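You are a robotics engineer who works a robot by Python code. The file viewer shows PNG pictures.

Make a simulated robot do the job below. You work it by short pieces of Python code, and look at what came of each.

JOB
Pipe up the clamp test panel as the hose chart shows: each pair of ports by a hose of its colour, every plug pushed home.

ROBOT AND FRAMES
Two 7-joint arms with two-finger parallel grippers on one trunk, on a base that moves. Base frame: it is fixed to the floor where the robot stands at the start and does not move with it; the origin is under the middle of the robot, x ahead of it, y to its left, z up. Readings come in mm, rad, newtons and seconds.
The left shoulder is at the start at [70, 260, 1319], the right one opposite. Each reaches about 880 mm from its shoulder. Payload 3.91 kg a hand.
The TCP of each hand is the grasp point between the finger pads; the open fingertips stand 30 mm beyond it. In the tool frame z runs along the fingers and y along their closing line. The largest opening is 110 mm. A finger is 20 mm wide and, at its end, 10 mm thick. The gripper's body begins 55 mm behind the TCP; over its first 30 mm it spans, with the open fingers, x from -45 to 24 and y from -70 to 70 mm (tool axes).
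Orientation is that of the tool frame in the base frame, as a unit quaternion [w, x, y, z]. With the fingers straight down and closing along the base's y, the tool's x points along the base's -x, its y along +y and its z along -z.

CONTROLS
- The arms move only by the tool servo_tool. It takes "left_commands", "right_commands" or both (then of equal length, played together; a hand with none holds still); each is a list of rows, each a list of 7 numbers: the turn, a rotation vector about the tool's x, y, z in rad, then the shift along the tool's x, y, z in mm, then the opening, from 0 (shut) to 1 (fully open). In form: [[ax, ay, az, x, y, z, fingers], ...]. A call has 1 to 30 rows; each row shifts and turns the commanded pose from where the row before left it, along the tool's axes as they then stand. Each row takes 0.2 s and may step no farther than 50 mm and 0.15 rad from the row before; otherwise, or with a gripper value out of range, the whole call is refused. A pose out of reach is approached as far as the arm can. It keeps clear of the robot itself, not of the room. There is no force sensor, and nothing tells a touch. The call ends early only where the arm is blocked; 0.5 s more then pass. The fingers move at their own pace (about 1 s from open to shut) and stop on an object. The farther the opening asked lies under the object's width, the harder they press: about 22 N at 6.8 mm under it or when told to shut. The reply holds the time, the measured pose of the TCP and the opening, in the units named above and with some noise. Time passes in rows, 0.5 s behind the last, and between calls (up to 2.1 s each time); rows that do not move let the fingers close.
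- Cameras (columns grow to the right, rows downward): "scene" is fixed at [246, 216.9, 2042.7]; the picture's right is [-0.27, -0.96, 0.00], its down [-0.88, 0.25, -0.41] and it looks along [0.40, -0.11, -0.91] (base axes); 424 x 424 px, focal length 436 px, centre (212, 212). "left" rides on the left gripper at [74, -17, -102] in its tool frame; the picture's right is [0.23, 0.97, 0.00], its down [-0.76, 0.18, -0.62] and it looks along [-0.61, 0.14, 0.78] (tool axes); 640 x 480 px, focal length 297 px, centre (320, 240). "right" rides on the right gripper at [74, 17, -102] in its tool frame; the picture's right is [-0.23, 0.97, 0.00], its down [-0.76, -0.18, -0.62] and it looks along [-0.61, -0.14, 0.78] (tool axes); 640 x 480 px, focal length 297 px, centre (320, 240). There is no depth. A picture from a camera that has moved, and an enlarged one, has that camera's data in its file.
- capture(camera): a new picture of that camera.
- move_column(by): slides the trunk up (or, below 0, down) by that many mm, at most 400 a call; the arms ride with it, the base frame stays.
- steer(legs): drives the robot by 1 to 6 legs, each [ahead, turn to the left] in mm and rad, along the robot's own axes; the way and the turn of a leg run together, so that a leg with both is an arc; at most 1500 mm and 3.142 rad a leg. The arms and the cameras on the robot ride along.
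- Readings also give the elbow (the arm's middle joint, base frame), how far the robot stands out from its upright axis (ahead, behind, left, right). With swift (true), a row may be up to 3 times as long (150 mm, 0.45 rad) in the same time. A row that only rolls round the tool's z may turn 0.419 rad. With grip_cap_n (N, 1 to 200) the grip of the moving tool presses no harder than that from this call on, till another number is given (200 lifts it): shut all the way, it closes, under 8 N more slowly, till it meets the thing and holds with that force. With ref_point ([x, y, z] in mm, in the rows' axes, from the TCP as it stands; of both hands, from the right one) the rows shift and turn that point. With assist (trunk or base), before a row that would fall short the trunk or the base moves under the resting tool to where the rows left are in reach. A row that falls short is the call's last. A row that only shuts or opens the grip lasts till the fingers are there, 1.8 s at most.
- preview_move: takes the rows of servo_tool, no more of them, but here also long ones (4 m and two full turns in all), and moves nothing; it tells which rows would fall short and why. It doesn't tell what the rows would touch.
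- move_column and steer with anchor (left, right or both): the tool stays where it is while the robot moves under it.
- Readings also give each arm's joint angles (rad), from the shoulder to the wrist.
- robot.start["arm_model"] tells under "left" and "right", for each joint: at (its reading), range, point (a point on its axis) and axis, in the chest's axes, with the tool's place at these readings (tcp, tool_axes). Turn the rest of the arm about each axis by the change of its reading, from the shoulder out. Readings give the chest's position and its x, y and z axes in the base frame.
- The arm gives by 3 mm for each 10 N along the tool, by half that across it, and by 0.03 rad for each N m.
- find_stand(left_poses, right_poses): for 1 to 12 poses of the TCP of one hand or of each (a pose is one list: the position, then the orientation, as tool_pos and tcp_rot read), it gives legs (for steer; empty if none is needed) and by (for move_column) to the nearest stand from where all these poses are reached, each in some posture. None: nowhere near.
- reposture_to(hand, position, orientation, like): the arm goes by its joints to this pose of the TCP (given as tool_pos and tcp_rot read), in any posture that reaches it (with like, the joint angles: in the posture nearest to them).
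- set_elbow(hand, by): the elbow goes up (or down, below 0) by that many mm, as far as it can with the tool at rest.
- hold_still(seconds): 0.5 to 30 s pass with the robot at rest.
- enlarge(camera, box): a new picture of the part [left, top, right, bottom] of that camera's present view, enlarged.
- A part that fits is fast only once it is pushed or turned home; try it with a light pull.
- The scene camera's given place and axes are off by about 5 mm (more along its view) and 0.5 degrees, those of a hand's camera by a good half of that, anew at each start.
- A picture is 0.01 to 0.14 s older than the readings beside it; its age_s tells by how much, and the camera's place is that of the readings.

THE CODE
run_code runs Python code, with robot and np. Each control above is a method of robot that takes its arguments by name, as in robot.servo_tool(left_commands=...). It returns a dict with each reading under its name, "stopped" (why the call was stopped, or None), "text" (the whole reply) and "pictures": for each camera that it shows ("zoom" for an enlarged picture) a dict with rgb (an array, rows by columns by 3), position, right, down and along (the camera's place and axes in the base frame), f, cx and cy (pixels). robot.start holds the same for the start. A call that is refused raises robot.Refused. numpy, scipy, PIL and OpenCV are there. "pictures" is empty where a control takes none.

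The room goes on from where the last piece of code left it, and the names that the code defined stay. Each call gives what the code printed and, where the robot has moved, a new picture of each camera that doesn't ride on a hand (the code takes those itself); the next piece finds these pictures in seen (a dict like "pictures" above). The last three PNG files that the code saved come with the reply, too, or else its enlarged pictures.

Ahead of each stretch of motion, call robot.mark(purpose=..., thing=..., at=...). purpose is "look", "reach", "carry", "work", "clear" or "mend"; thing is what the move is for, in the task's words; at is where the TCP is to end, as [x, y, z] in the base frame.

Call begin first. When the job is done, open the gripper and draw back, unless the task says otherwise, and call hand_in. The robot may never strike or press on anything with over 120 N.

Request:
begin()

```text
The code runs in /workdir/runs/start0.
time: 0.0
left_tool_pos: [300.5, 100.2, 1342.0]
left_tcp_rot: [0.0, 0.001, 1.0, 0.001]
left_gripper_width: 109.9
left_joint angles: [2.377, 0.335, -1.34, 2.262, -1.354, 0.883, -2.587]
left_elbow: [316.7, 357.9, 1591.5]
right_tool_pos: [425.8, -168.5, 1357.3]
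right_tcp_rot: [0.0, 0.0, 1.0, 0.0]
right_gripper_width: 110.1
right_joint angles: [2.47, 0.415, -1.796, 1.902, -1.459, 0.822, 3.011]
right_elbow: [297.3, -382.6, 1595.6]
trunk travel left (down, up): [-829.0, 111.0]
robot x, y, heading: [-3.9, 4.2, 0.006]
stands out: [472.0, 284.0, 428.0, 452.0]
chest position: [-0.3, 0.3, 1318.9]
chest axes: [[1.0, 0.0, -0.0001], [0.0, 1.0, 0.0], [0.0001, 0.0, 1.0]]
at 0 s; pictures: scene
```

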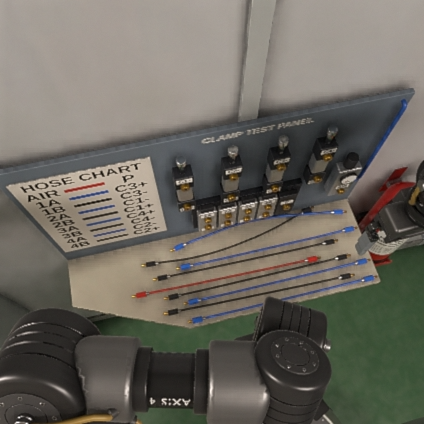

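```python
import numpy as np
from PIL import Image
print(robot.start.keys())
for k,v in robot.start.items():
    if k not in('pictures',): print(k, v if k!='text' else '')
def save(p,name,scale=1):
    im=Image.fromarray(np.asarray(p['rgb']).astype(np.uint8))
    if scale!=1: im=im.resize((im.width*scale,im.height*scale),Image.LANCZOS)
    im.save(name)
def info(p): print({k:(v if k!='rgb' else np.shape(v)) for k,v in p.items()})
r=robot.enlarge(camera='scene',box=[0,140,180,270]); save(r['pictures']['zoom'],'a.png'); info(r['pictures']['zoom'])
r=robot.capture(camera='left'); save(r['pictures']['left'],'b.png'); info(r['pictures']['left'])
r=robot.capture(camera='right'); save(r['pictures']['right'],'c.png'); info(r['pictures']['right'])
```

```text
dict_keys(['stopped', 'text', 'time', 'left_tool_pos', 'left_tcp_rot', 'left_gripper_width', 'left_joint angles', 'left_elbow', 'right_tool_pos', 'right_tcp_rot', 'right_gripper_width', 'right_joint angles', 'right_elbow', 'trunk travel left (down, up)', 'robot x, y, heading', 'stands out', 'chest position', 'chest axes', 'pictures', 'arm_model'])
stopped None
text 
time 0.0
left_tool_pos [300.5, 100.2, 1342.0]
left_tcp_rot [0.0, 0.001, 1.0, 0.001]
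left_gripper_width 109.9
left_joint angles [2.377, 0.335, -1.34, 2.262, -1.354, 0.883, -2.587]
left_elbow [316.7, 357.9, 1591.5]
right_tool_pos [425.8, -168.5, 1357.3]
right_tcp_rot [0.0, 0.0, 1.0, 0.0]
right_gripper_width 110.1
right_joint angles [2.47, 0.415, -1.796, 1.902, -1.459, 0.822, 3.011]
right_elbow [297.3, -382.6, 1595.6]
trunk travel left (down, up) [-829.0, 111.0]
robot x, y, heading [-3.9, 4.2, 0.006]
stands out [472.0, 284.0, 428.0, 452.0]
chest position [-0.3, 0.3, 1318.9]
chest axes [[1.0, 0.0, -0.0001], [0.0, 1.0, 0.0], [0.0001, 0.0, 1.0]]
arm_model {'left': {'at': [2.37714, 0.33423, -1.34041, 2.26247, -1.35472, 0.88349, -2.5864], 'range': [[-1.15192, 2.96706], [-0.40143, 2.56563], [-2.56563, 2.56563], [0.03491, 2.51327], [-1.46608, 1.46608], [-2.00713, 2.00713], [-3.00197, 3.00197]], 'point': [[69.8, 187.8, 0.1], [69.8, 260.2, 0.1], [144.0, 297.4, 77.5], [318.9, 355.8, 270.2], [248.9, 132.5, 262.7], [299.9, 100.9, 213.5], [299.9, 100.9, 158.5]], 'axis': [[0.0, -1.0, 0.0], [-0.7219, 0.0, 0.692], [-0.6537, -0.3281, -0.6819], [0.7547, -0.2158, -0.6196], [-0.5393, 0.3339, -0.7731], [0.5269, 0.85, -0.0005], [0.0, 0.0005, 1.0]], 'slides': [False, False, False, False, False, False, False], 'tcp': [299.8, 100.8, 23.5], 'tool_axes': [[-1.0, -0.0003, 0.0], [-0.0003, 1.0, -0.0005], [0.0, -0.0005, -1.0]]}, 'right': {'at': [2.47016, 0.41469, -1.79629, 1.90311, -1.45997, 0.82135, 3.00999], 'range': [[-1.15192, 2.96706], [-0.40143, 2.56563], [-2.56563, 2.56563], [0.03491, 2.51327], [-1.46608, 1.46608], [-2.00713, 2.00713], [-3.00197, 3.00197]], 'point': [[69.8, -187.8, 0.1], [69.8, -260.1, 0.1], [134.4, -305.9, 81.4], [298.3, -384.9, 276.5], [368.1, -161.5, 281.9], [424.4, -168.9, 229.1], [424.4, -168.9, 174.1]], 'axis': [[0.0, -1.0, 0.0], [0.783, 0.0, -0.622], [0.5693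, -0.4029, 0.7166], [-0.7071, 0.2047, 0.6768], [0.675, -0.0898, 0.7324], [0.1312, 0.9914, 0.0007], [0.0005, 0.0007, -1.0]], 'slides': [False, False, False, False, False, False, False], 'tcp': [424.5, -168.8, 39.1], 'tool_axes': [[-1.0, -0.0001, -0.0005], [-0.0001, 1.0, 0.0007], [0.0005, 0.0007, -1.0]]}}
{'position': array([ 246. ,  216.9, 2042.7]), 'right': array([-0.2744, -0.9616,  0.    ]), 'down': array([-0.8754,  0.2498, -0.4139]), 'along': array([ 0.398 , -0.1136, -0.9103]), 'f': 1027.2, 'cx': 499.4, 'cy': 228.5, 'age_s': 0.122, 'rgb': (424, 424, 3)}
{'position': array([ 226.5,   83.5, 1445.2]), 'right': array([-2.280e-01,  9.737e-01,  4.000e-04]), 'down': array([0.7612, 0.178 , 0.6235]), 'along': array([ 0.607 ,  0.1425, -0.7818]), 'f': 297.1, 'cx': 320.0, 'cy': 240.0, 'age_s': 0.115, 'rgb': (480, 640, 3)}
{'position': array([ 351.7, -150. , 1460.6]), 'right': array([0.2269, 0.9739, 0.0019]), 'down': array([ 0.7616, -0.1787,  0.6229]), 'along': array([ 0.6071, -0.1399, -0.7822]), 'f': 297.1, 'cx': 320.0, 'cy': 240.0, 'age_s': 0.131, 'rgb': (480, 640, 3)}
at 0 s; pictures: a.png, b.png, c.png
```

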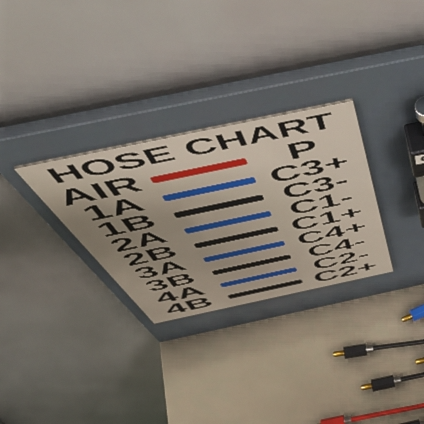

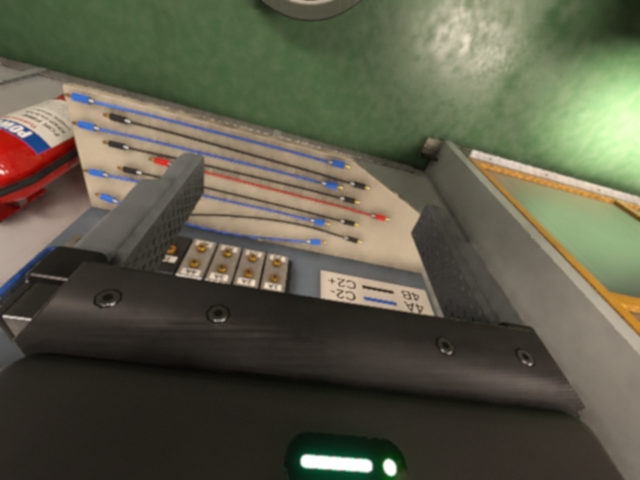

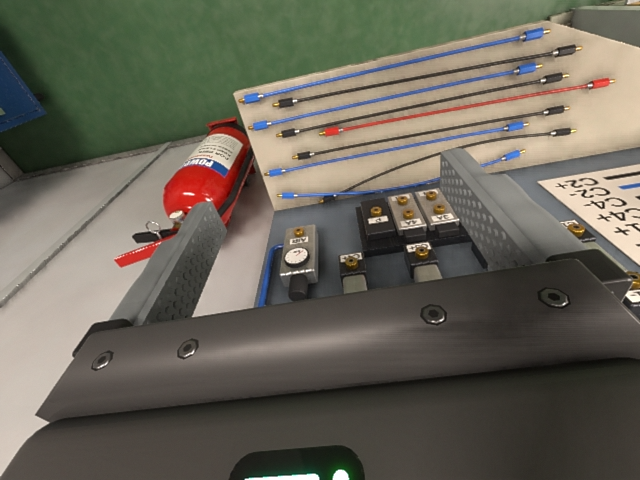

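```python
def zoom(cam,box,name,scale=2):
    r=robot.enlarge(camera=cam,box=box); p=r['pictures']['zoom']; save(p,name,scale); return p
z1=zoom('scene',[90,160,170,250],'a.png')
z2=zoom('scene',[165,140,275,250],'b.png')
z3=zoom('scene',[260,120,370,230],'c.png')
```

```text
at 0 s; pictures: a.png, b.png, c.png
```

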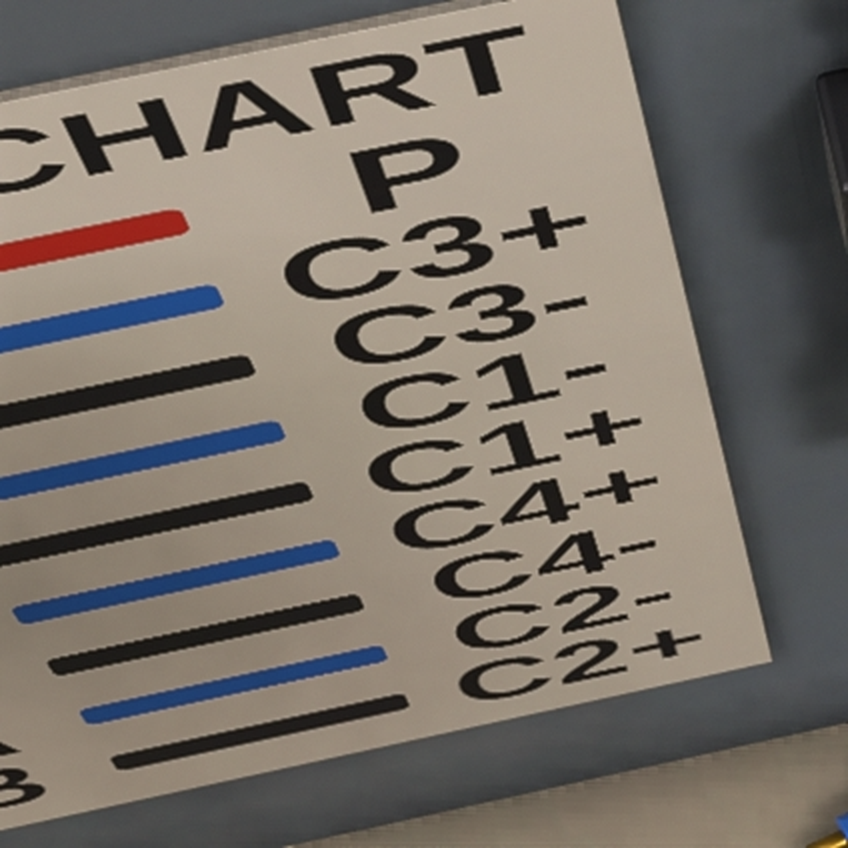

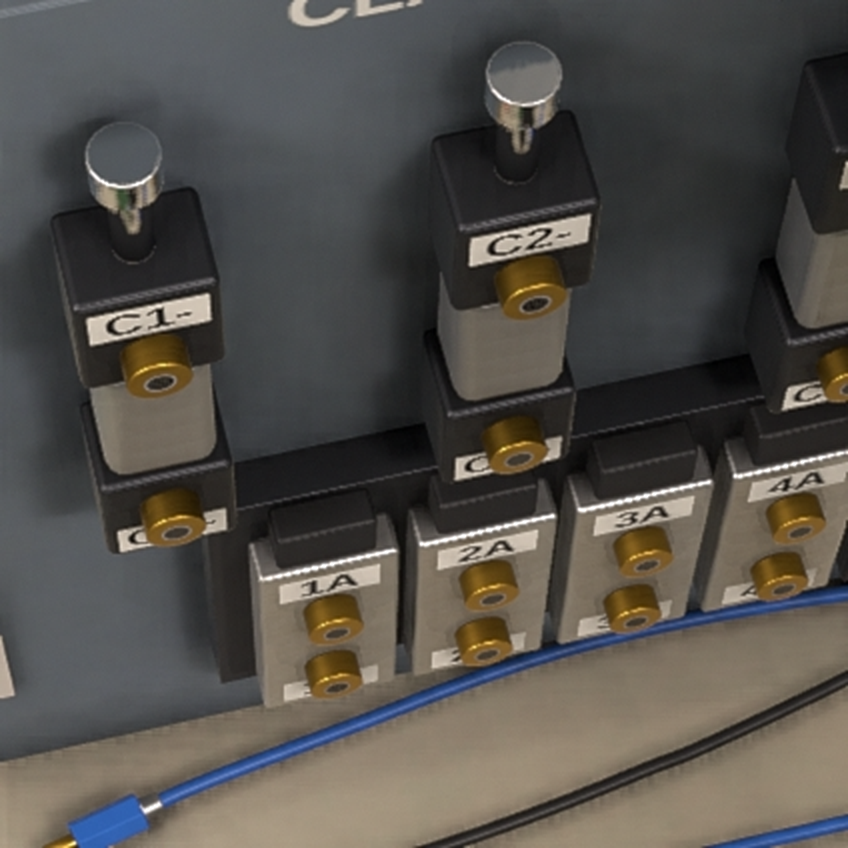

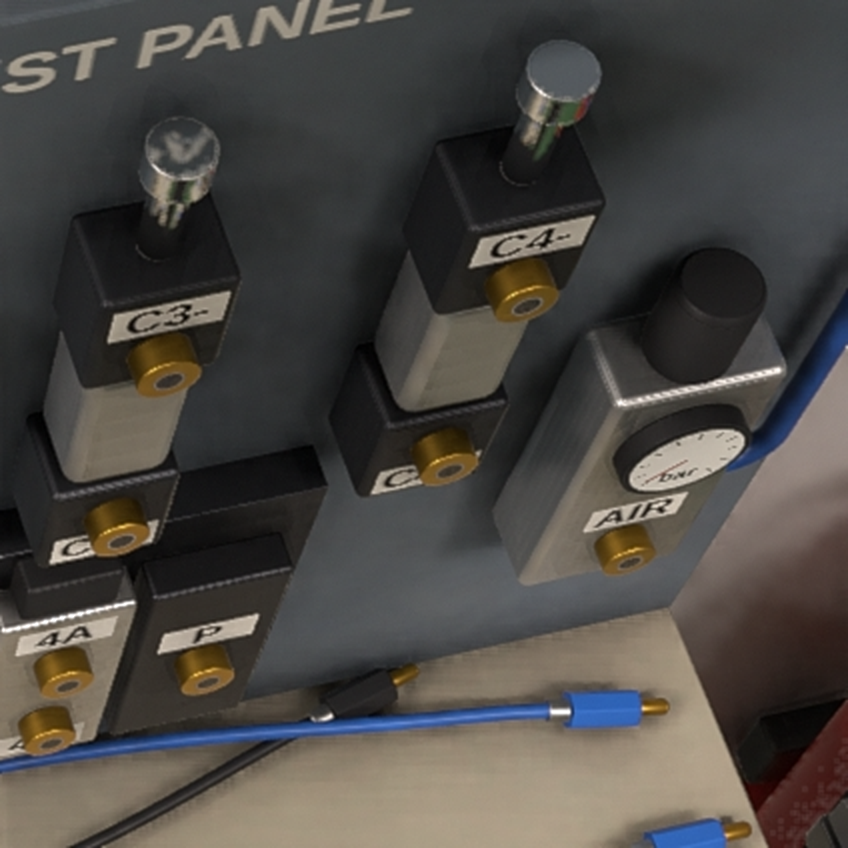

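```python
z4=zoom('scene',[120,225,230,335],'a.png')
z5=zoom('scene',[275,190,385,300],'b.png')
z6=zoom('scene',[110,110,390,390],'c.png',3)
```

```text
at 0 s; pictures: a.png, b.png, c.png
```

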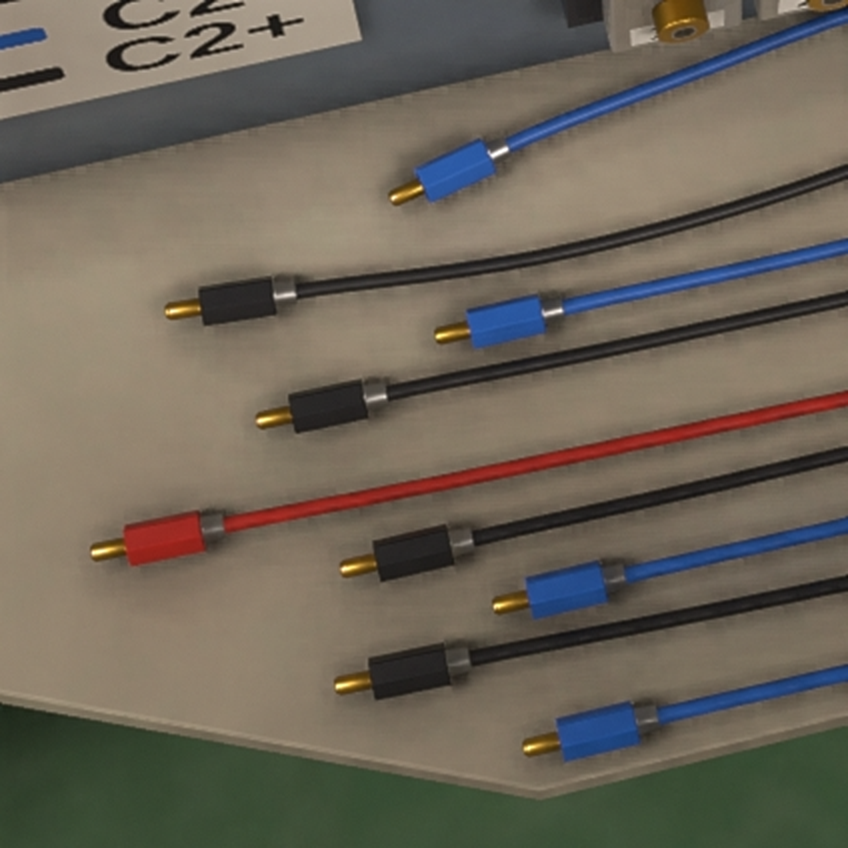

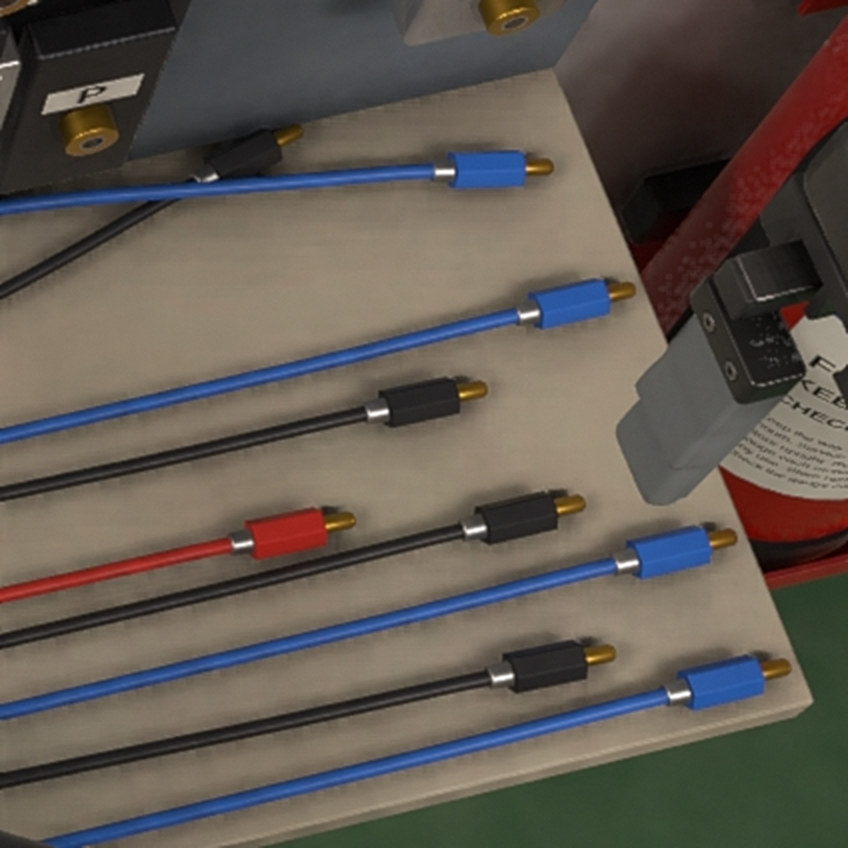

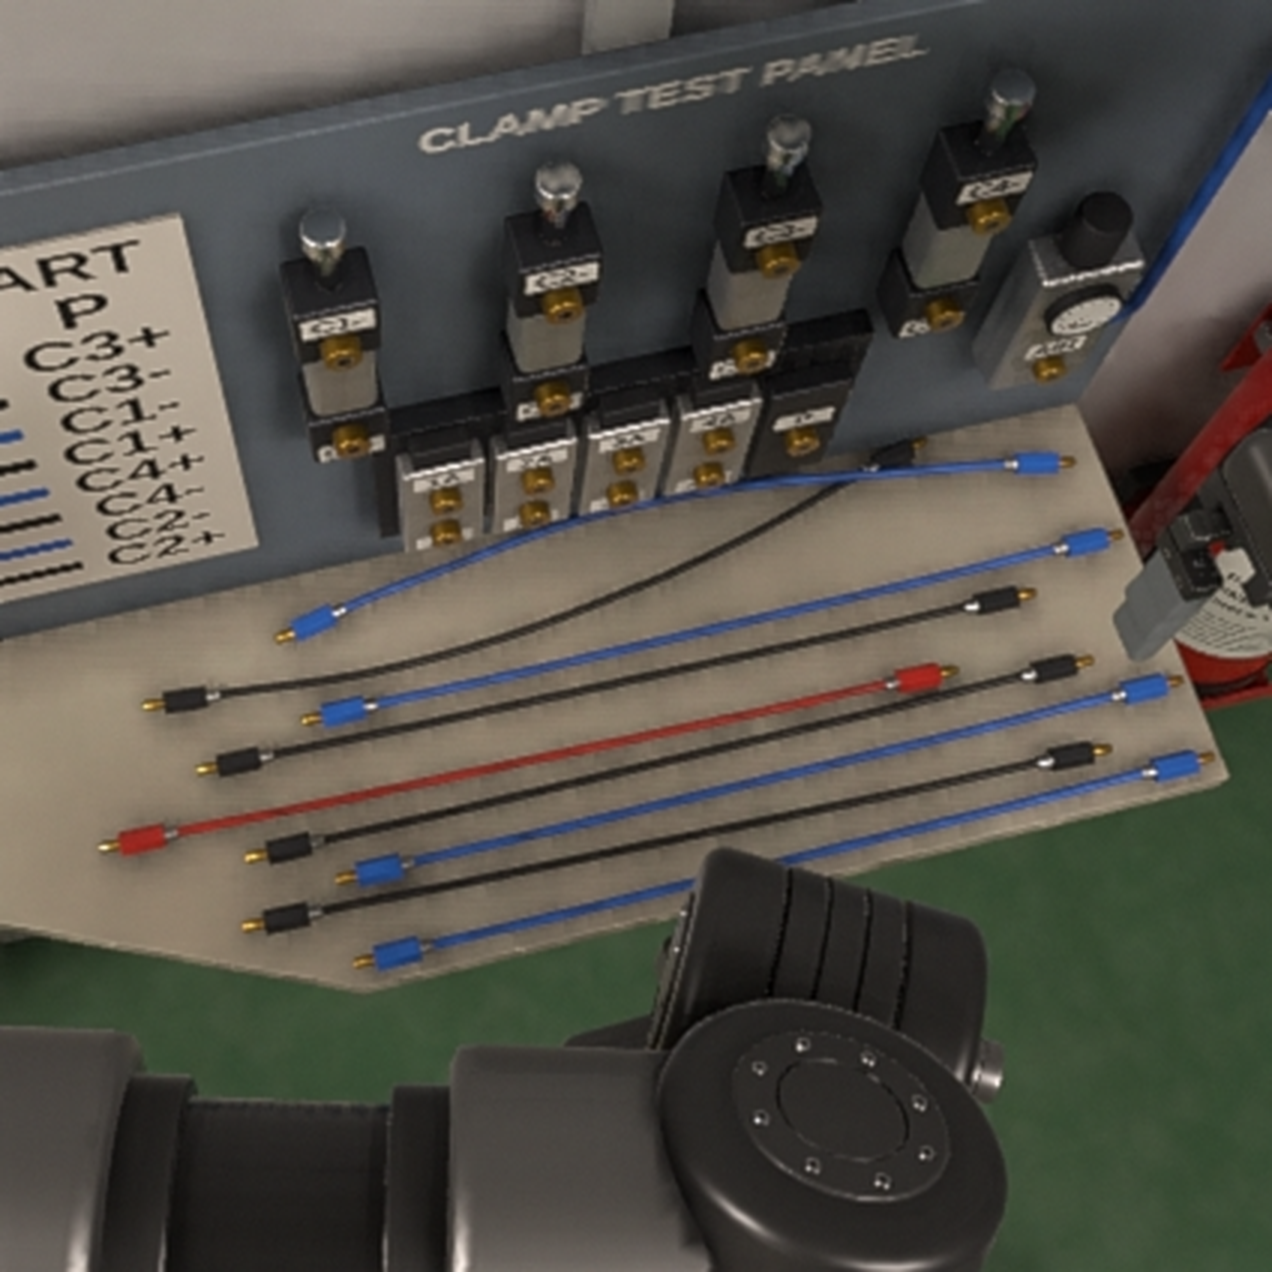

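```python
zr1=zoom('right',[230,60,400,230],'a.png',2)
zr2=zoom('right',[470,10,640,180],'b.png',2)
zr3=zoom('right',[270,160,470,310],'c.png',2)
for z in (zr1,zr2,zr3): info(z)
```

```text
{'position': array([ 351.7, -150. , 1460.6]), 'right': array([0.2269, 0.9739, 0.0019]), 'down': array([ 0.7616, -0.1787,  0.6229]), 'along': array([ 0.6071, -0.1399, -0.7822]), 'f': 838.7, 'cx': 334.1, 'cy': 508.2, 'age_s': 0.131, 'rgb': (480, 640, 3)}
{'position': array([ 351.7, -150. , 1460.6]), 'right': array([0.2269, 0.9739, 0.0019]), 'down': array([ 0.7616, -0.1787,  0.6229]), 'along': array([ 0.6071, -0.1399, -0.7822]), 'f': 838.7, 'cx': -263.5, 'cy': 649.4, 'age_s': 0.131, 'rgb': (480, 640, 3)}
{'position': array([ 351.7, -150. , 1460.6]), 'right': array([0.2269, 0.9739, 0.0019]), 'down': array([ 0.7616, -0.1787,  0.6229]), 'along': array([ 0.6071, -0.1399, -0.7822]), 'f': 950.6, 'cx': 160.0, 'cy': 256.0, 'age_s': 0.131, 'rgb': (480, 640, 3)}
at 0 s; pictures: a.png, b.png, c.png
```

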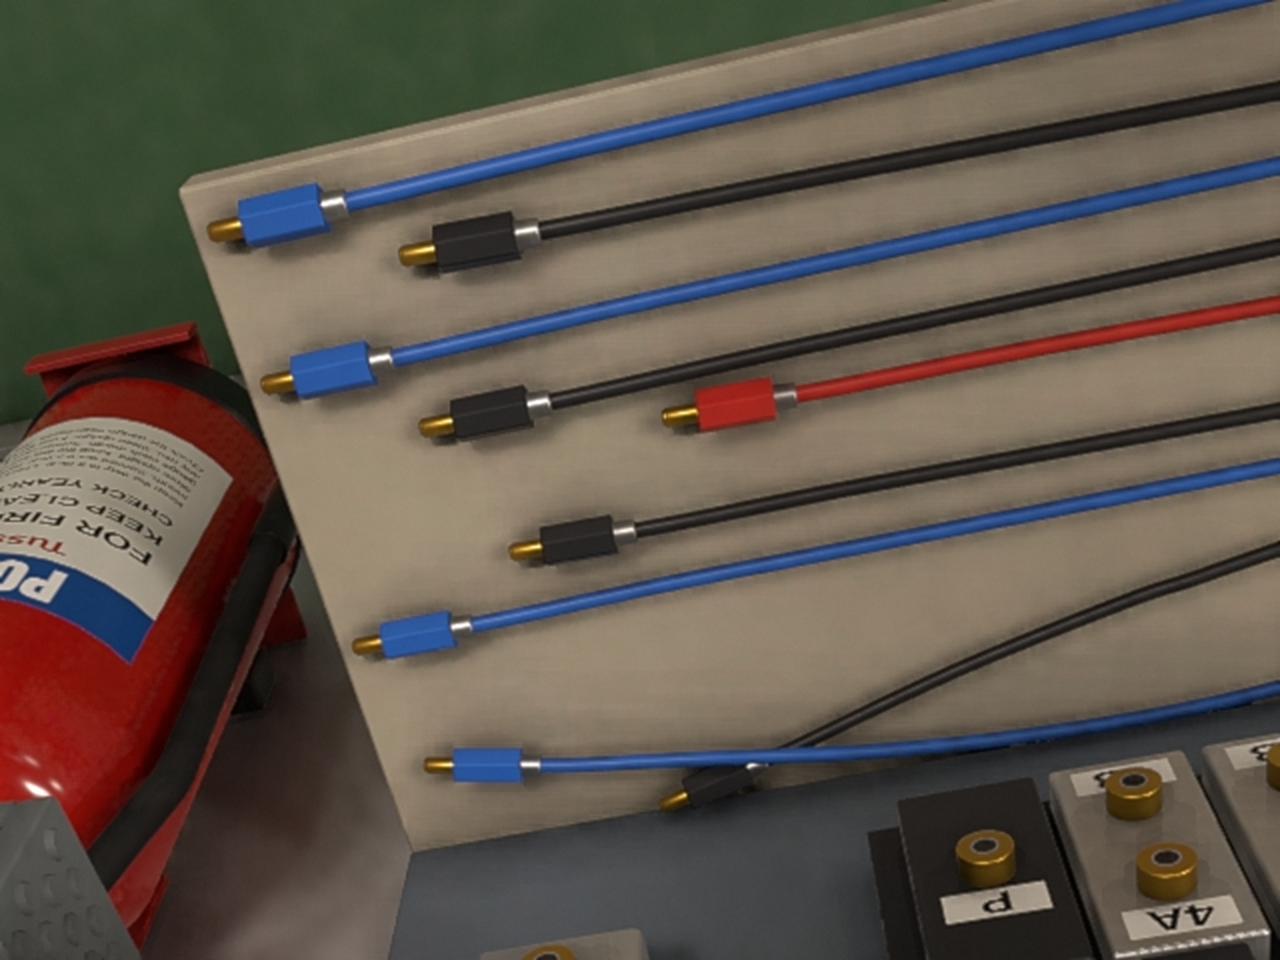

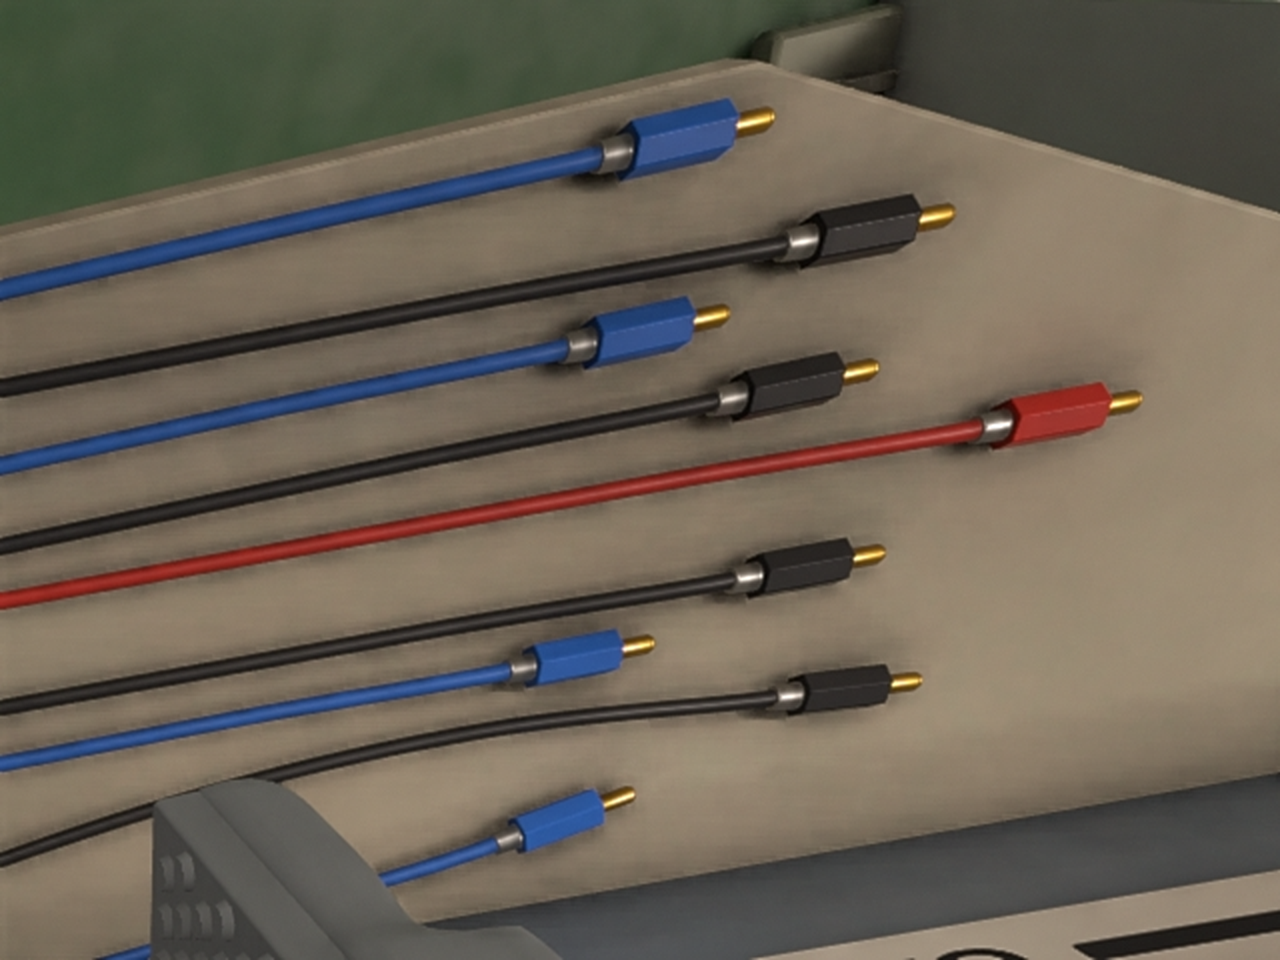

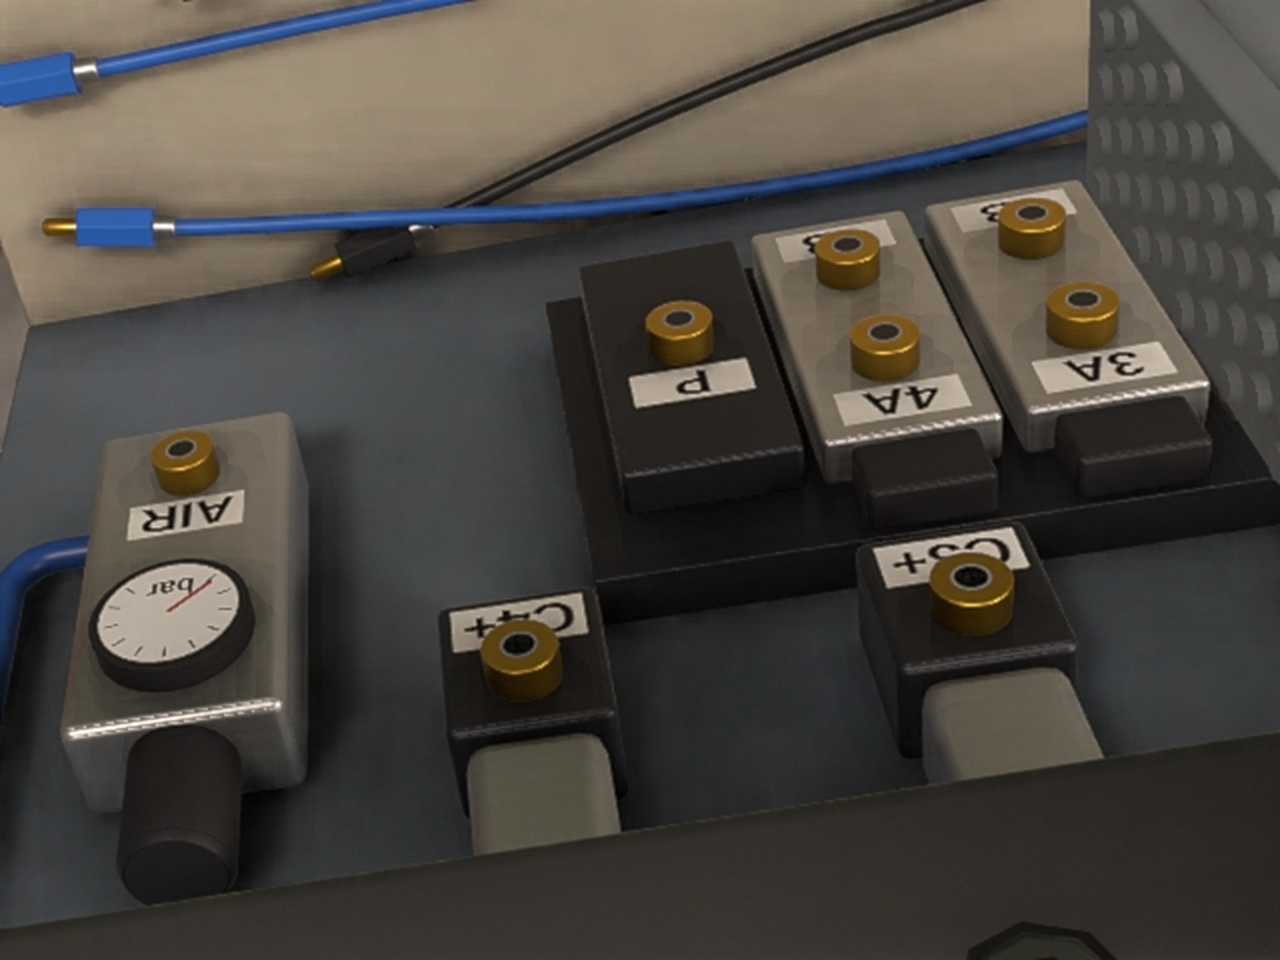

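```python
zl1=zoom('left',[50,80,210,220],'a.png',2)
zl2=zoom('left',[280,140,420,260],'b.png',2)
zl3=zoom('left',[150,210,310,310],'c.png',2)
for z in (zl1,zl2,zl3): info(z)
```

```text
{'position': array([ 226.5,   83.5, 1445.2]), 'right': array([-2.280e-01,  9.737e-01,  4.000e-04]), 'down': array([0.7612, 0.178 , 0.6235]), 'along': array([ 0.607 ,  0.1425, -0.7818]), 'f': 1018.5, 'cx': 971.4, 'cy': 548.6, 'age_s': 0.115, 'rgb': (480, 640, 3)}
{'position': array([ 226.5,   83.5, 1445.2]), 'right': array([-2.280e-01,  9.737e-01,  4.000e-04]), 'down': array([0.7612, 0.178 , 0.6235]), 'along': array([ 0.607 ,  0.1425, -0.7818]), 'f': 1188.2, 'cx': 200.0, 'cy': 400.0, 'age_s': 0.115, 'rgb': (480, 640, 3)}
{'position': array([ 226.5,   83.5, 1445.2]), 'right': array([-2.280e-01,  9.737e-01,  4.000e-04]), 'down': array([0.7612, 0.178 , 0.6235]), 'along': array([ 0.607 ,  0.1425, -0.7818]), 'f': 1188.2, 'cx': 680.0, 'cy': 160.0, 'age_s': 0.115, 'rgb': (480, 640, 3)}
at 0 s; pictures: a.png, b.png, c.png
```

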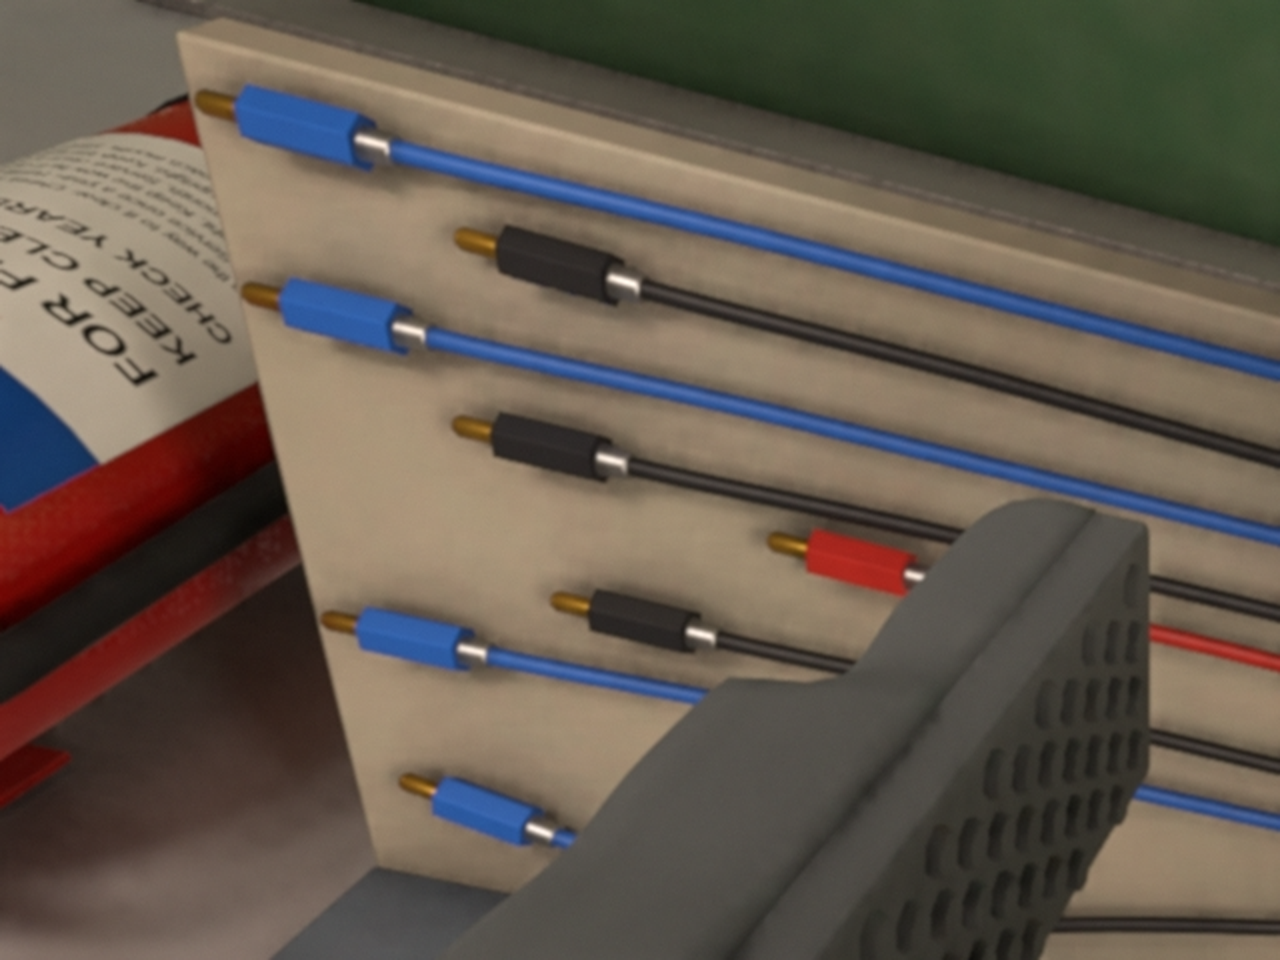

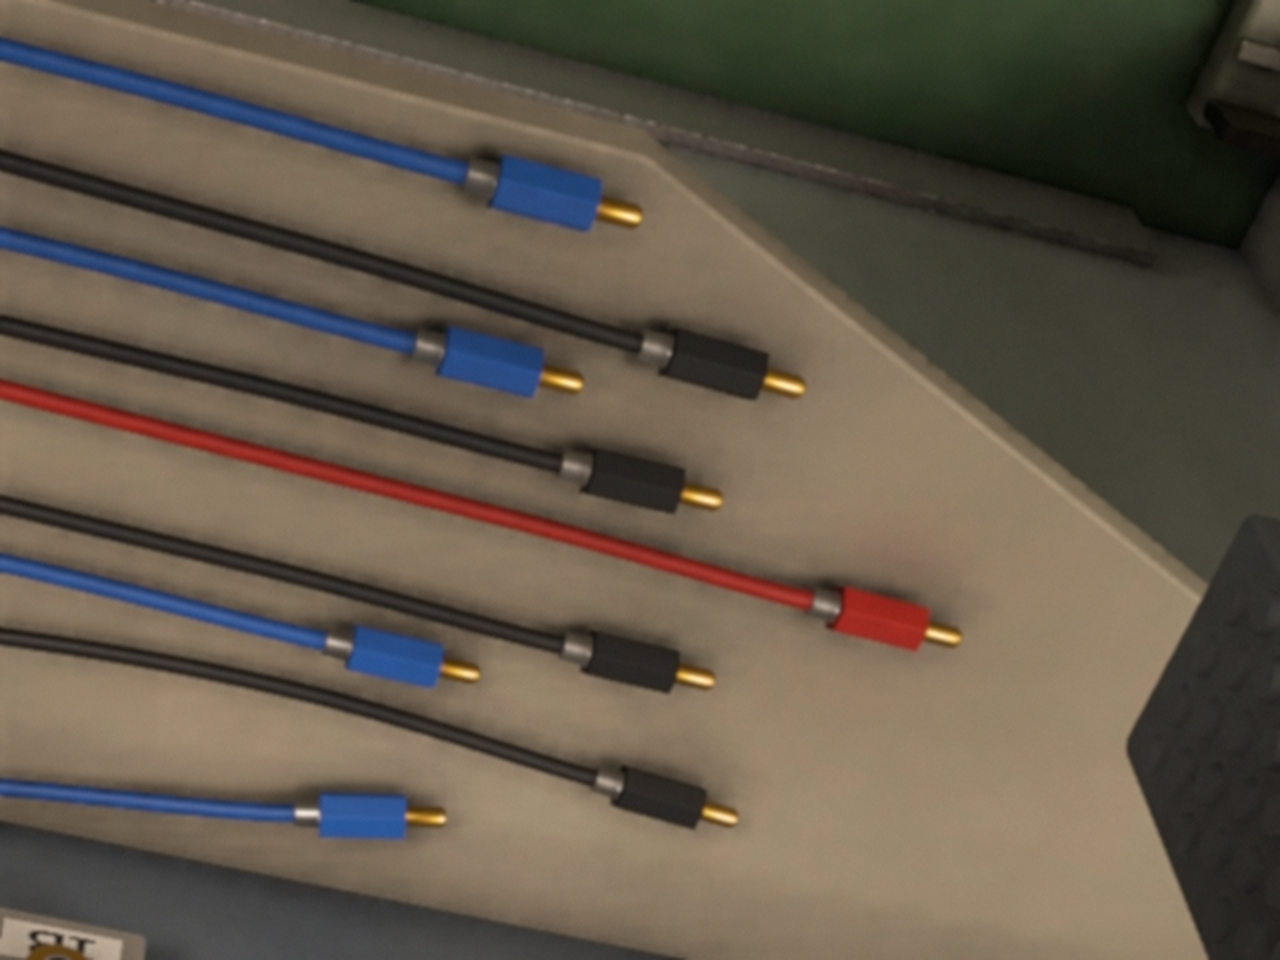

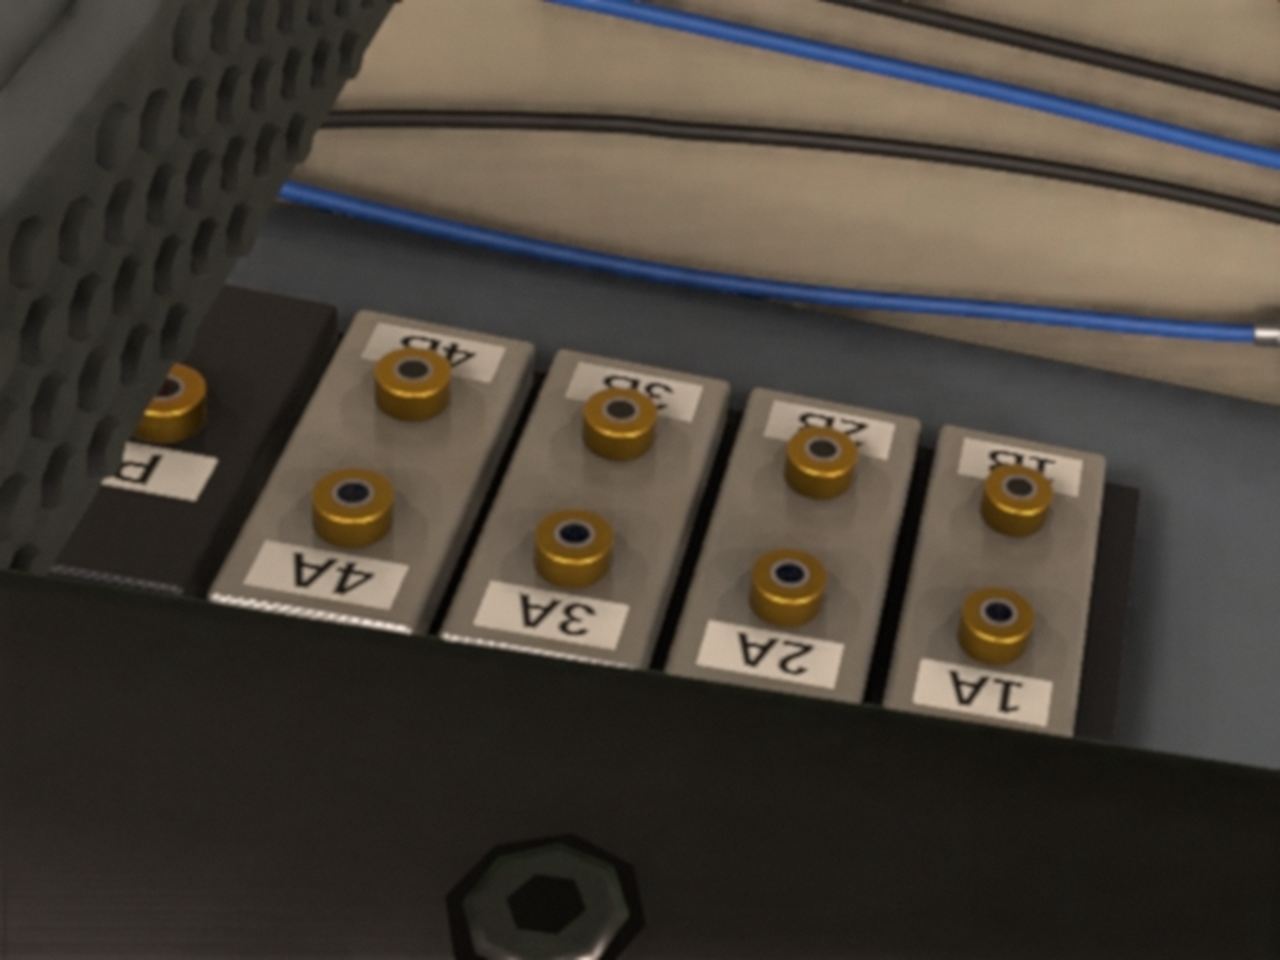

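```python
from scipy.optimize import least_squares
from scipy.spatial.transform import Rotation as Rot
np.set_printoptions(precision=2,suppress=True,linewidth=160)
def camR(p):
    M=np.array([p['right'],p['down'],p['along']],float).T
    U,_,Vt=np.linalg.svd(M); return U@Vt
def ray(p,u,v):
    d=camR(p)@np.array([(u-p['cx'])/p['f'],(v-p['cy'])/p['f'],1.]); return np.array(p['position'],float),d/np.linalg.norm(d)
def tri(rays):
    A=np.zeros((3,3));b=np.zeros(3)
    for o,d in rays:
        M=np.eye(3)-np.outer(d,d);A+=M;b+=M@o
    X=np.linalg.solve(A,b)
    return X,[np.linalg.norm(np.cross(X-o,d)) for o,d in rays]
OBS=[]
def add(cam,p,d,s=2):
    for k,(u,v) in d.items(): OBS.append((k,cam,p,u/s,v/s))
add('scene',z4,dict(L8=(390,200),L7=(165,311),L6=(435,335),L5=(256,420),L4=(91,552),L3=(340,569),L2=(493,605),L1=(335,686),L0=(523,747)))
add('right',zr2,dict(L0=(774,116),L1=(955,212),L2=(730,312),L3=(878,367),L4=(1142,398),L5=(886,552),L6=(655,642),L7=(922,680),L8=(635,793)))
add('left',zl2,dict(L0=(642,217),L1=(805,388),L2=(583,383),L3=(722,501),L4=(962,637),L5=(714,680),L6=(480,674),L7=(738,818),L8=(446,817)))
add('scene',z5,dict(R8=(553,167),R7=(302,131),R6=(635,289),R5=(487,389),R4=(355,520),R3=(584,503),R2=(736,537),R1=(615,653),R0=(790,666)))
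add('right',zr1,dict(R0=(208,232),R1=(399,256),R2=(261,384),R3=(419,427),R4=(662,417),R5=(509,552),R6=(353,646),R8=(424,765),R7=(660,804)))
add('left',zl1,dict(R0=(196,100),R1=(455,238),R2=(243,292),R3=(453,425),R4=(769,541),R5=(552,601),R6=(322,620),R8=(400,782)))
add('scene',z2,{'C1-':(160,382),'C1+':(176,532),'C2-':(535,303),'C2+':(518,459),'1A':(336,632),'1B':(336,686),'2A':(491,598),'2B':(486,654),'3A':(646,565),'3B':(635,621),'4A':(800,531),'4B':(783,588)})
add('scene',z3,{'C3-':(169,381),'C3+':(121,541),'C4-':(526,304),'C4+':(449,470),'AIR':(628,563),'P':(207,683),'4A':(66,685),'4B':(50,744)})
add('right',zr3,{'AIR':(181,447),'P':(678,318),'4B':(847,244),'4A':(884,332),'3B':(1031,212),'3A':(1082,299),'C4+':(518,644),'C3+':(969,577)})
add('left',zl3,{'4B':(413,370),'4A':(352,492),'3B':(620,409),'3A':(574,534),'2B':(822,449),'2A':(790,573),'1B':(1019,487),'1A':(998,612)})
names=sorted({o[0] for o in OBS})
X0={}
for n in names:
    rs=[ray(o[2],o[3],o[4]) for o in OBS if o[0]==n]
    if len({o[1] for o in OBS if o[0]==n})>1:
        X,e=tri(rs); X0[n]=X; print(n,X,np.array(e))
```

```text
1A [ 672.18   99.   1015.46] [5.98 5.98]
1B [672.48  99.21 967.84] [6.11 6.11]
2A [ 668.12   46.3  1018.11] [5.86 5.86]
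2B [667.44  46.41 972.05] [6.14 6.14]
3A [ 667.92   -7.97 1017.27] [6.96 2.79 4.83]
3B [668.17  -7.94 969.48] [7.05 2.65 5.07]
4A [ 664.88  -59.62 1017.44] [4.92 5.28 4.8  6.09]
4B [664.69 -59.34 970.43] [5.   5.57 4.9  6.2 ]
AIR [ 655.59 -257.44 1021.39] [5.44 5.44]
C3+ [ 667.89  -63.66 1117.04] [4.45 4.45]
C4+ [ 661.06 -169.9  1121.23] [4.75 4.75]
L0 [473.38 214.58 857.93] [5.91 1.47 7.17]
L1 [511.51 272.96 858.8 ] [5.45 1.74 6.95]
L2 [523.74 212.35 859.82] [5.85 1.38 6.89]
L3 [551.1  261.56 859.67] [5.67 1.53 6.91]
L4 [580.48 346.02 859.65] [4.61 2.16 6.55]
L5 [611.34 278.28 861.42] [5.38 1.76 6.77]
L6 [624.37 208.21 862.68] [5.74 1.29 6.41]
L7 [659.74 301.35 863.28] [5.14 1.81 6.49]
L8 [679.5  211.35 863.86] [6.28 1.52 6.48]
P [ 666.73 -112.93  987.36] [5.07 5.07]
R0 [ 449.33 -320.51  877.69] [8.91 6.58 2.51]
R1 [ 471.08 -263.52  875.89] [9.19 6.12 3.3 ]
R2 [ 497.94 -320.8   880.36] [8.46 6.68 1.92]
R3 [ 525.1  -274.14  878.29] [8.46 6.12 2.56]
R4 [ 542.85 -192.79  874.11] [8.42 5.12 3.59]
R5 [ 575.46 -256.78  878.94] [7.99 5.94 2.3 ]
R6 [ 595.26 -322.53  884.03] [7.   6.16 1.18]
R7 [ 695.9  -230.    869.95] [5.64 5.64]
R8 [ 649.67 -312.92  883.85] [6.69 6.01 1.22]
at 0 s; pictures: none, as the robot has not moved
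```

```python
cams=['scene','left','right']
def proj(p,X,c=None):
    R=camR(p);o=np.array(p['position'],float)
    if c is not None:
        o=o+R@c[:3]; R=R@Rot.from_rotvec(c[3:6]).as_matrix()
    q=(np.asarray(X)-o)@R
    return np.stack([p['cx']+p['f']*q[...,0]/q[...,2],p['cy']+p['f']*q[...,1]/q[...,2]],-1)
nm=list(X0)
def res(x):
    C={c:x[6*i:6*i+6] for i,c in enumerate(cams)}
    zt=x[18]
    P={n:x[19+3*i:22+3*i] for i,n in enumerate(nm)}
    r=[]
    for k,c,p,u,v in OBS:
        if k in P: r+=list((proj(p,P[k],C[c])-[u,v])/(0.7 if k[0] not in 'LR' else 1.0))
    r+=list(C['scene']/np.array([5,5,10,.009,.009,.009]))
    for c in ('left','right'): r+=list(C[c]/np.array([3,3,3,.005,.005,.005]))
    for n in nm:
        if n[0] in 'LR' and n not in('R7',): r.append((P[n][2]-zt)/0.5)
    for a in '1234':
        r.append((P[a+'A'][0]-P[a+'B'][0])/0.5)
    return np.array(r)
x0=np.r_[np.zeros(18),870,np.concatenate([X0[n] for n in nm])]
s=least_squares(res,x0,x_scale='jac')
x=s.x;print(s.cost,len(s.fun))
CC={c:x[6*i:6*i+6] for i,c in enumerate(cams)}
for c in cams: print(c,CC[c][:3],np.degrees(CC[c][3:]))
print(x[18])
PT={n:x[19+3*i:22+3*i] for i,n in enumerate(nm)}
cov=np.linalg.inv(s.jac.T@s.jac); sd=np.sqrt(np.diag(cov))
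for i,n in enumerate(nm): print(n,PT[n],sd[19+3*i:22+3*i])
```

```text
10.144813771749927 205
scene [ 9.07 -1.35 -1.  ] [ 0.26 -0.14 -0.69]
left [ 3.83  1.07 -0.41] [ 0.13 -0.07 -0.  ]
right [-0.41 -0.06  1.57] [ 0.07 -0.25  0.05]
863.0470785342513
1A [ 676.65   96.26 1012.39] [4.94 2.88 5.72]
1B [676.71  96.34 964.69] [4.96 2.94 6.24]
2A [ 674.88   42.77 1012.32] [4.91 2.68 5.72]
2B [674.83  42.59 964.79] [4.92 2.74 6.24]
3A [ 672.98  -11.11 1012.65] [4.83 2.59 5.65]
3B [673.01 -11.22 964.63] [4.86 2.64 6.17]
4A [ 671.28  -64.9  1012.64] [4.82 2.65 5.65]
4B [671.23 -64.78 965.04] [4.85 2.7  6.17]
AIR [ 665.2  -266.77 1012.06] [4.93 3.87 5.92]
C3+ [ 670.48  -68.95 1117.86] [4.63 2.57 4.59]
C4+ [ 666.98 -176.04 1118.27] [4.66 3.06 4.65]
L0 [472.67 209.37 863.01] [3.45 3.65 7.37]
L1 [510.57 267.62 863.05] [3.78 4.19 7.38]
L2 [523.25 207.78 863.05] [3.84 3.67 7.38]
L3 [550.3  256.68 863.  ] [4.1  4.11 7.38]
L4 [579.11 340.66 862.99] [4.43 4.94 7.39]
L5 [610.84 274.07 863.06] [4.67 4.32 7.39]
L6 [624.77 204.65 863.05] [4.76 3.73 7.38]
L7 [659.88 297.84 863.16] [5.17 4.59 7.39]
L8 [680.56 208.18 863.01] [5.32 3.82 7.39]
P [ 669.39 -118.49  989.  ] [4.86 2.86 6.  ]
R0 [ 455.53 -332.13  862.99] [3.41 4.51 7.38]
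R1 [ 477.14 -272.96  863.05] [3.5  3.97 7.38]
R2 [ 506.13 -333.57  863.03] [3.78 4.54 7.38]
R3 [ 533.12 -284.65  863.04] [3.95 4.1  7.38]
R4 [ 549.41 -199.94  863.06] [4.03 3.41 7.38]
R5 [ 584.89 -266.92  863.06] [4.4  3.98 7.39]
R6 [ 607.74 -336.89  863.1 ] [4.66 4.64 7.39]
R7 [ 702.85 -237.56  864.6 ] [5.79 3.94 8.33]
R8 [ 663.74 -326.68  863.08] [5.2  4.59 7.4 ]
at 0 s; pictures: none, as the robot has not moved
```

```python
za=zoom('right',[500,15,606,95],'a.png',2)
zb=zoom('scene',[340,150,424,290],'b.png',2)
zc=zoom('right',[90,170,250,350],'c.png',2)
def onplane(p,u,v,c,n,d):
    R=camR(p);o=np.array(p['position'],float)+R@c[:3]; R=R@Rot.from_rotvec(c[3:]).as_matrix()
    dd=R@np.array([(u-p['cx'])/p['f'],(v-p['cy'])/p['f'],1.])
    n=np.array(n,float); t=(d-n@o)/(n@dd); return o+t*dd
for nme,(p,u,v,c) in dict(frontR=(z5,812,703,'scene'),backR=(z5,553,70,'scene'),frontL=(z4,543,790,'scene'),cut=(z4,0,695,'scene'),backmid=(z4,0,183,'scene'),backmid2=(z4,600,62,'scene'),fr2=(zr1,182,188,'right'),br2=(zr1,412,853,'right')).items():
    print(nme,onplane(p,u/2,v/2,CC[c],[0,0,1],855.5))
S=robot.start['pictures']['scene']
for uv in [(68,260),(73,306)]: print(onplane(S,*uv,CC['scene'],[0,0,1],855.5))
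for nme,(p,u,v) in {'C1-':(z2,160,382),'C1+':(z2,176,532),'C2-':(z2,535,303),'C2+':(z2,518,459),'C3-':(z3,169,381),'C3+':(z3,121,541),'C4-':(z3,526,304),'C4+':(z3,449,470)}.items():
    n=np.array([1,-0.034,0]); print(nme,onplane(p,u/2,v/2,CC['scene'],n,n@PT['C3+']))
for uv in [(0,170),(413,90)]:
    n=np.array([1,-0.034,0]); print('paneltop',onplane(S,*uv,CC['scene'],n,n@np.array([712,0,0])))
# plug dims
for nme,uvs in dict(tip=(523,747),front=(560,740),back=(637,723),fer=(657,715),w1=(594,712),w2=(603,751)).items():
    print(nme,onplane(z4,uvs[0]/2,uvs[1]/2,CC['scene'],[0,0,1],863))
```

```text
frontR [ 442.11 -337.8   855.5 ]
backR [ 705.57 -346.36  855.5 ]
frontL [458.18 205.95 855.5 ]
cut [539.88 381.8  855.5 ]
backmid [727.91 347.97 855.5 ]
backmid2 [716.37 118.96 855.5 ]
fr2 [ 442.28 -337.45  855.5 ]
br2 [ 707.4  -347.49  855.5 ]
[733.09 497.11 855.5 ]
[597.96 501.01 855.5 ]
C1- [ 677.78  145.79 1214.58]
C1+ [ 677.79  146.02 1116.33]
C2- [ 674.12   38.15 1215.41]
C2+ [ 674.13   38.52 1116.8 ]
C3- [ 670.47  -69.33 1215.65]
C3+ [ 670.48  -68.94 1117.7 ]
C4- [ 666.84 -175.92 1217.55]
C4+ [ 666.84 -175.95 1118.89]
paneltop [ 728.    470.59 1360.02]
paneltop [ 700.7  -332.27 1359.5 ]
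tip [472.84 209.1  863.  ]
front [471.8  196.14 863.  ]
back [470.44 168.89 863.  ]
fer [471.27 161.48 863.  ]
w1 [478.02 182.37 863.  ]
w2 [464.24 182.69 863.  ]
at 0 s; pictures: a.png, b.png, c.png
```

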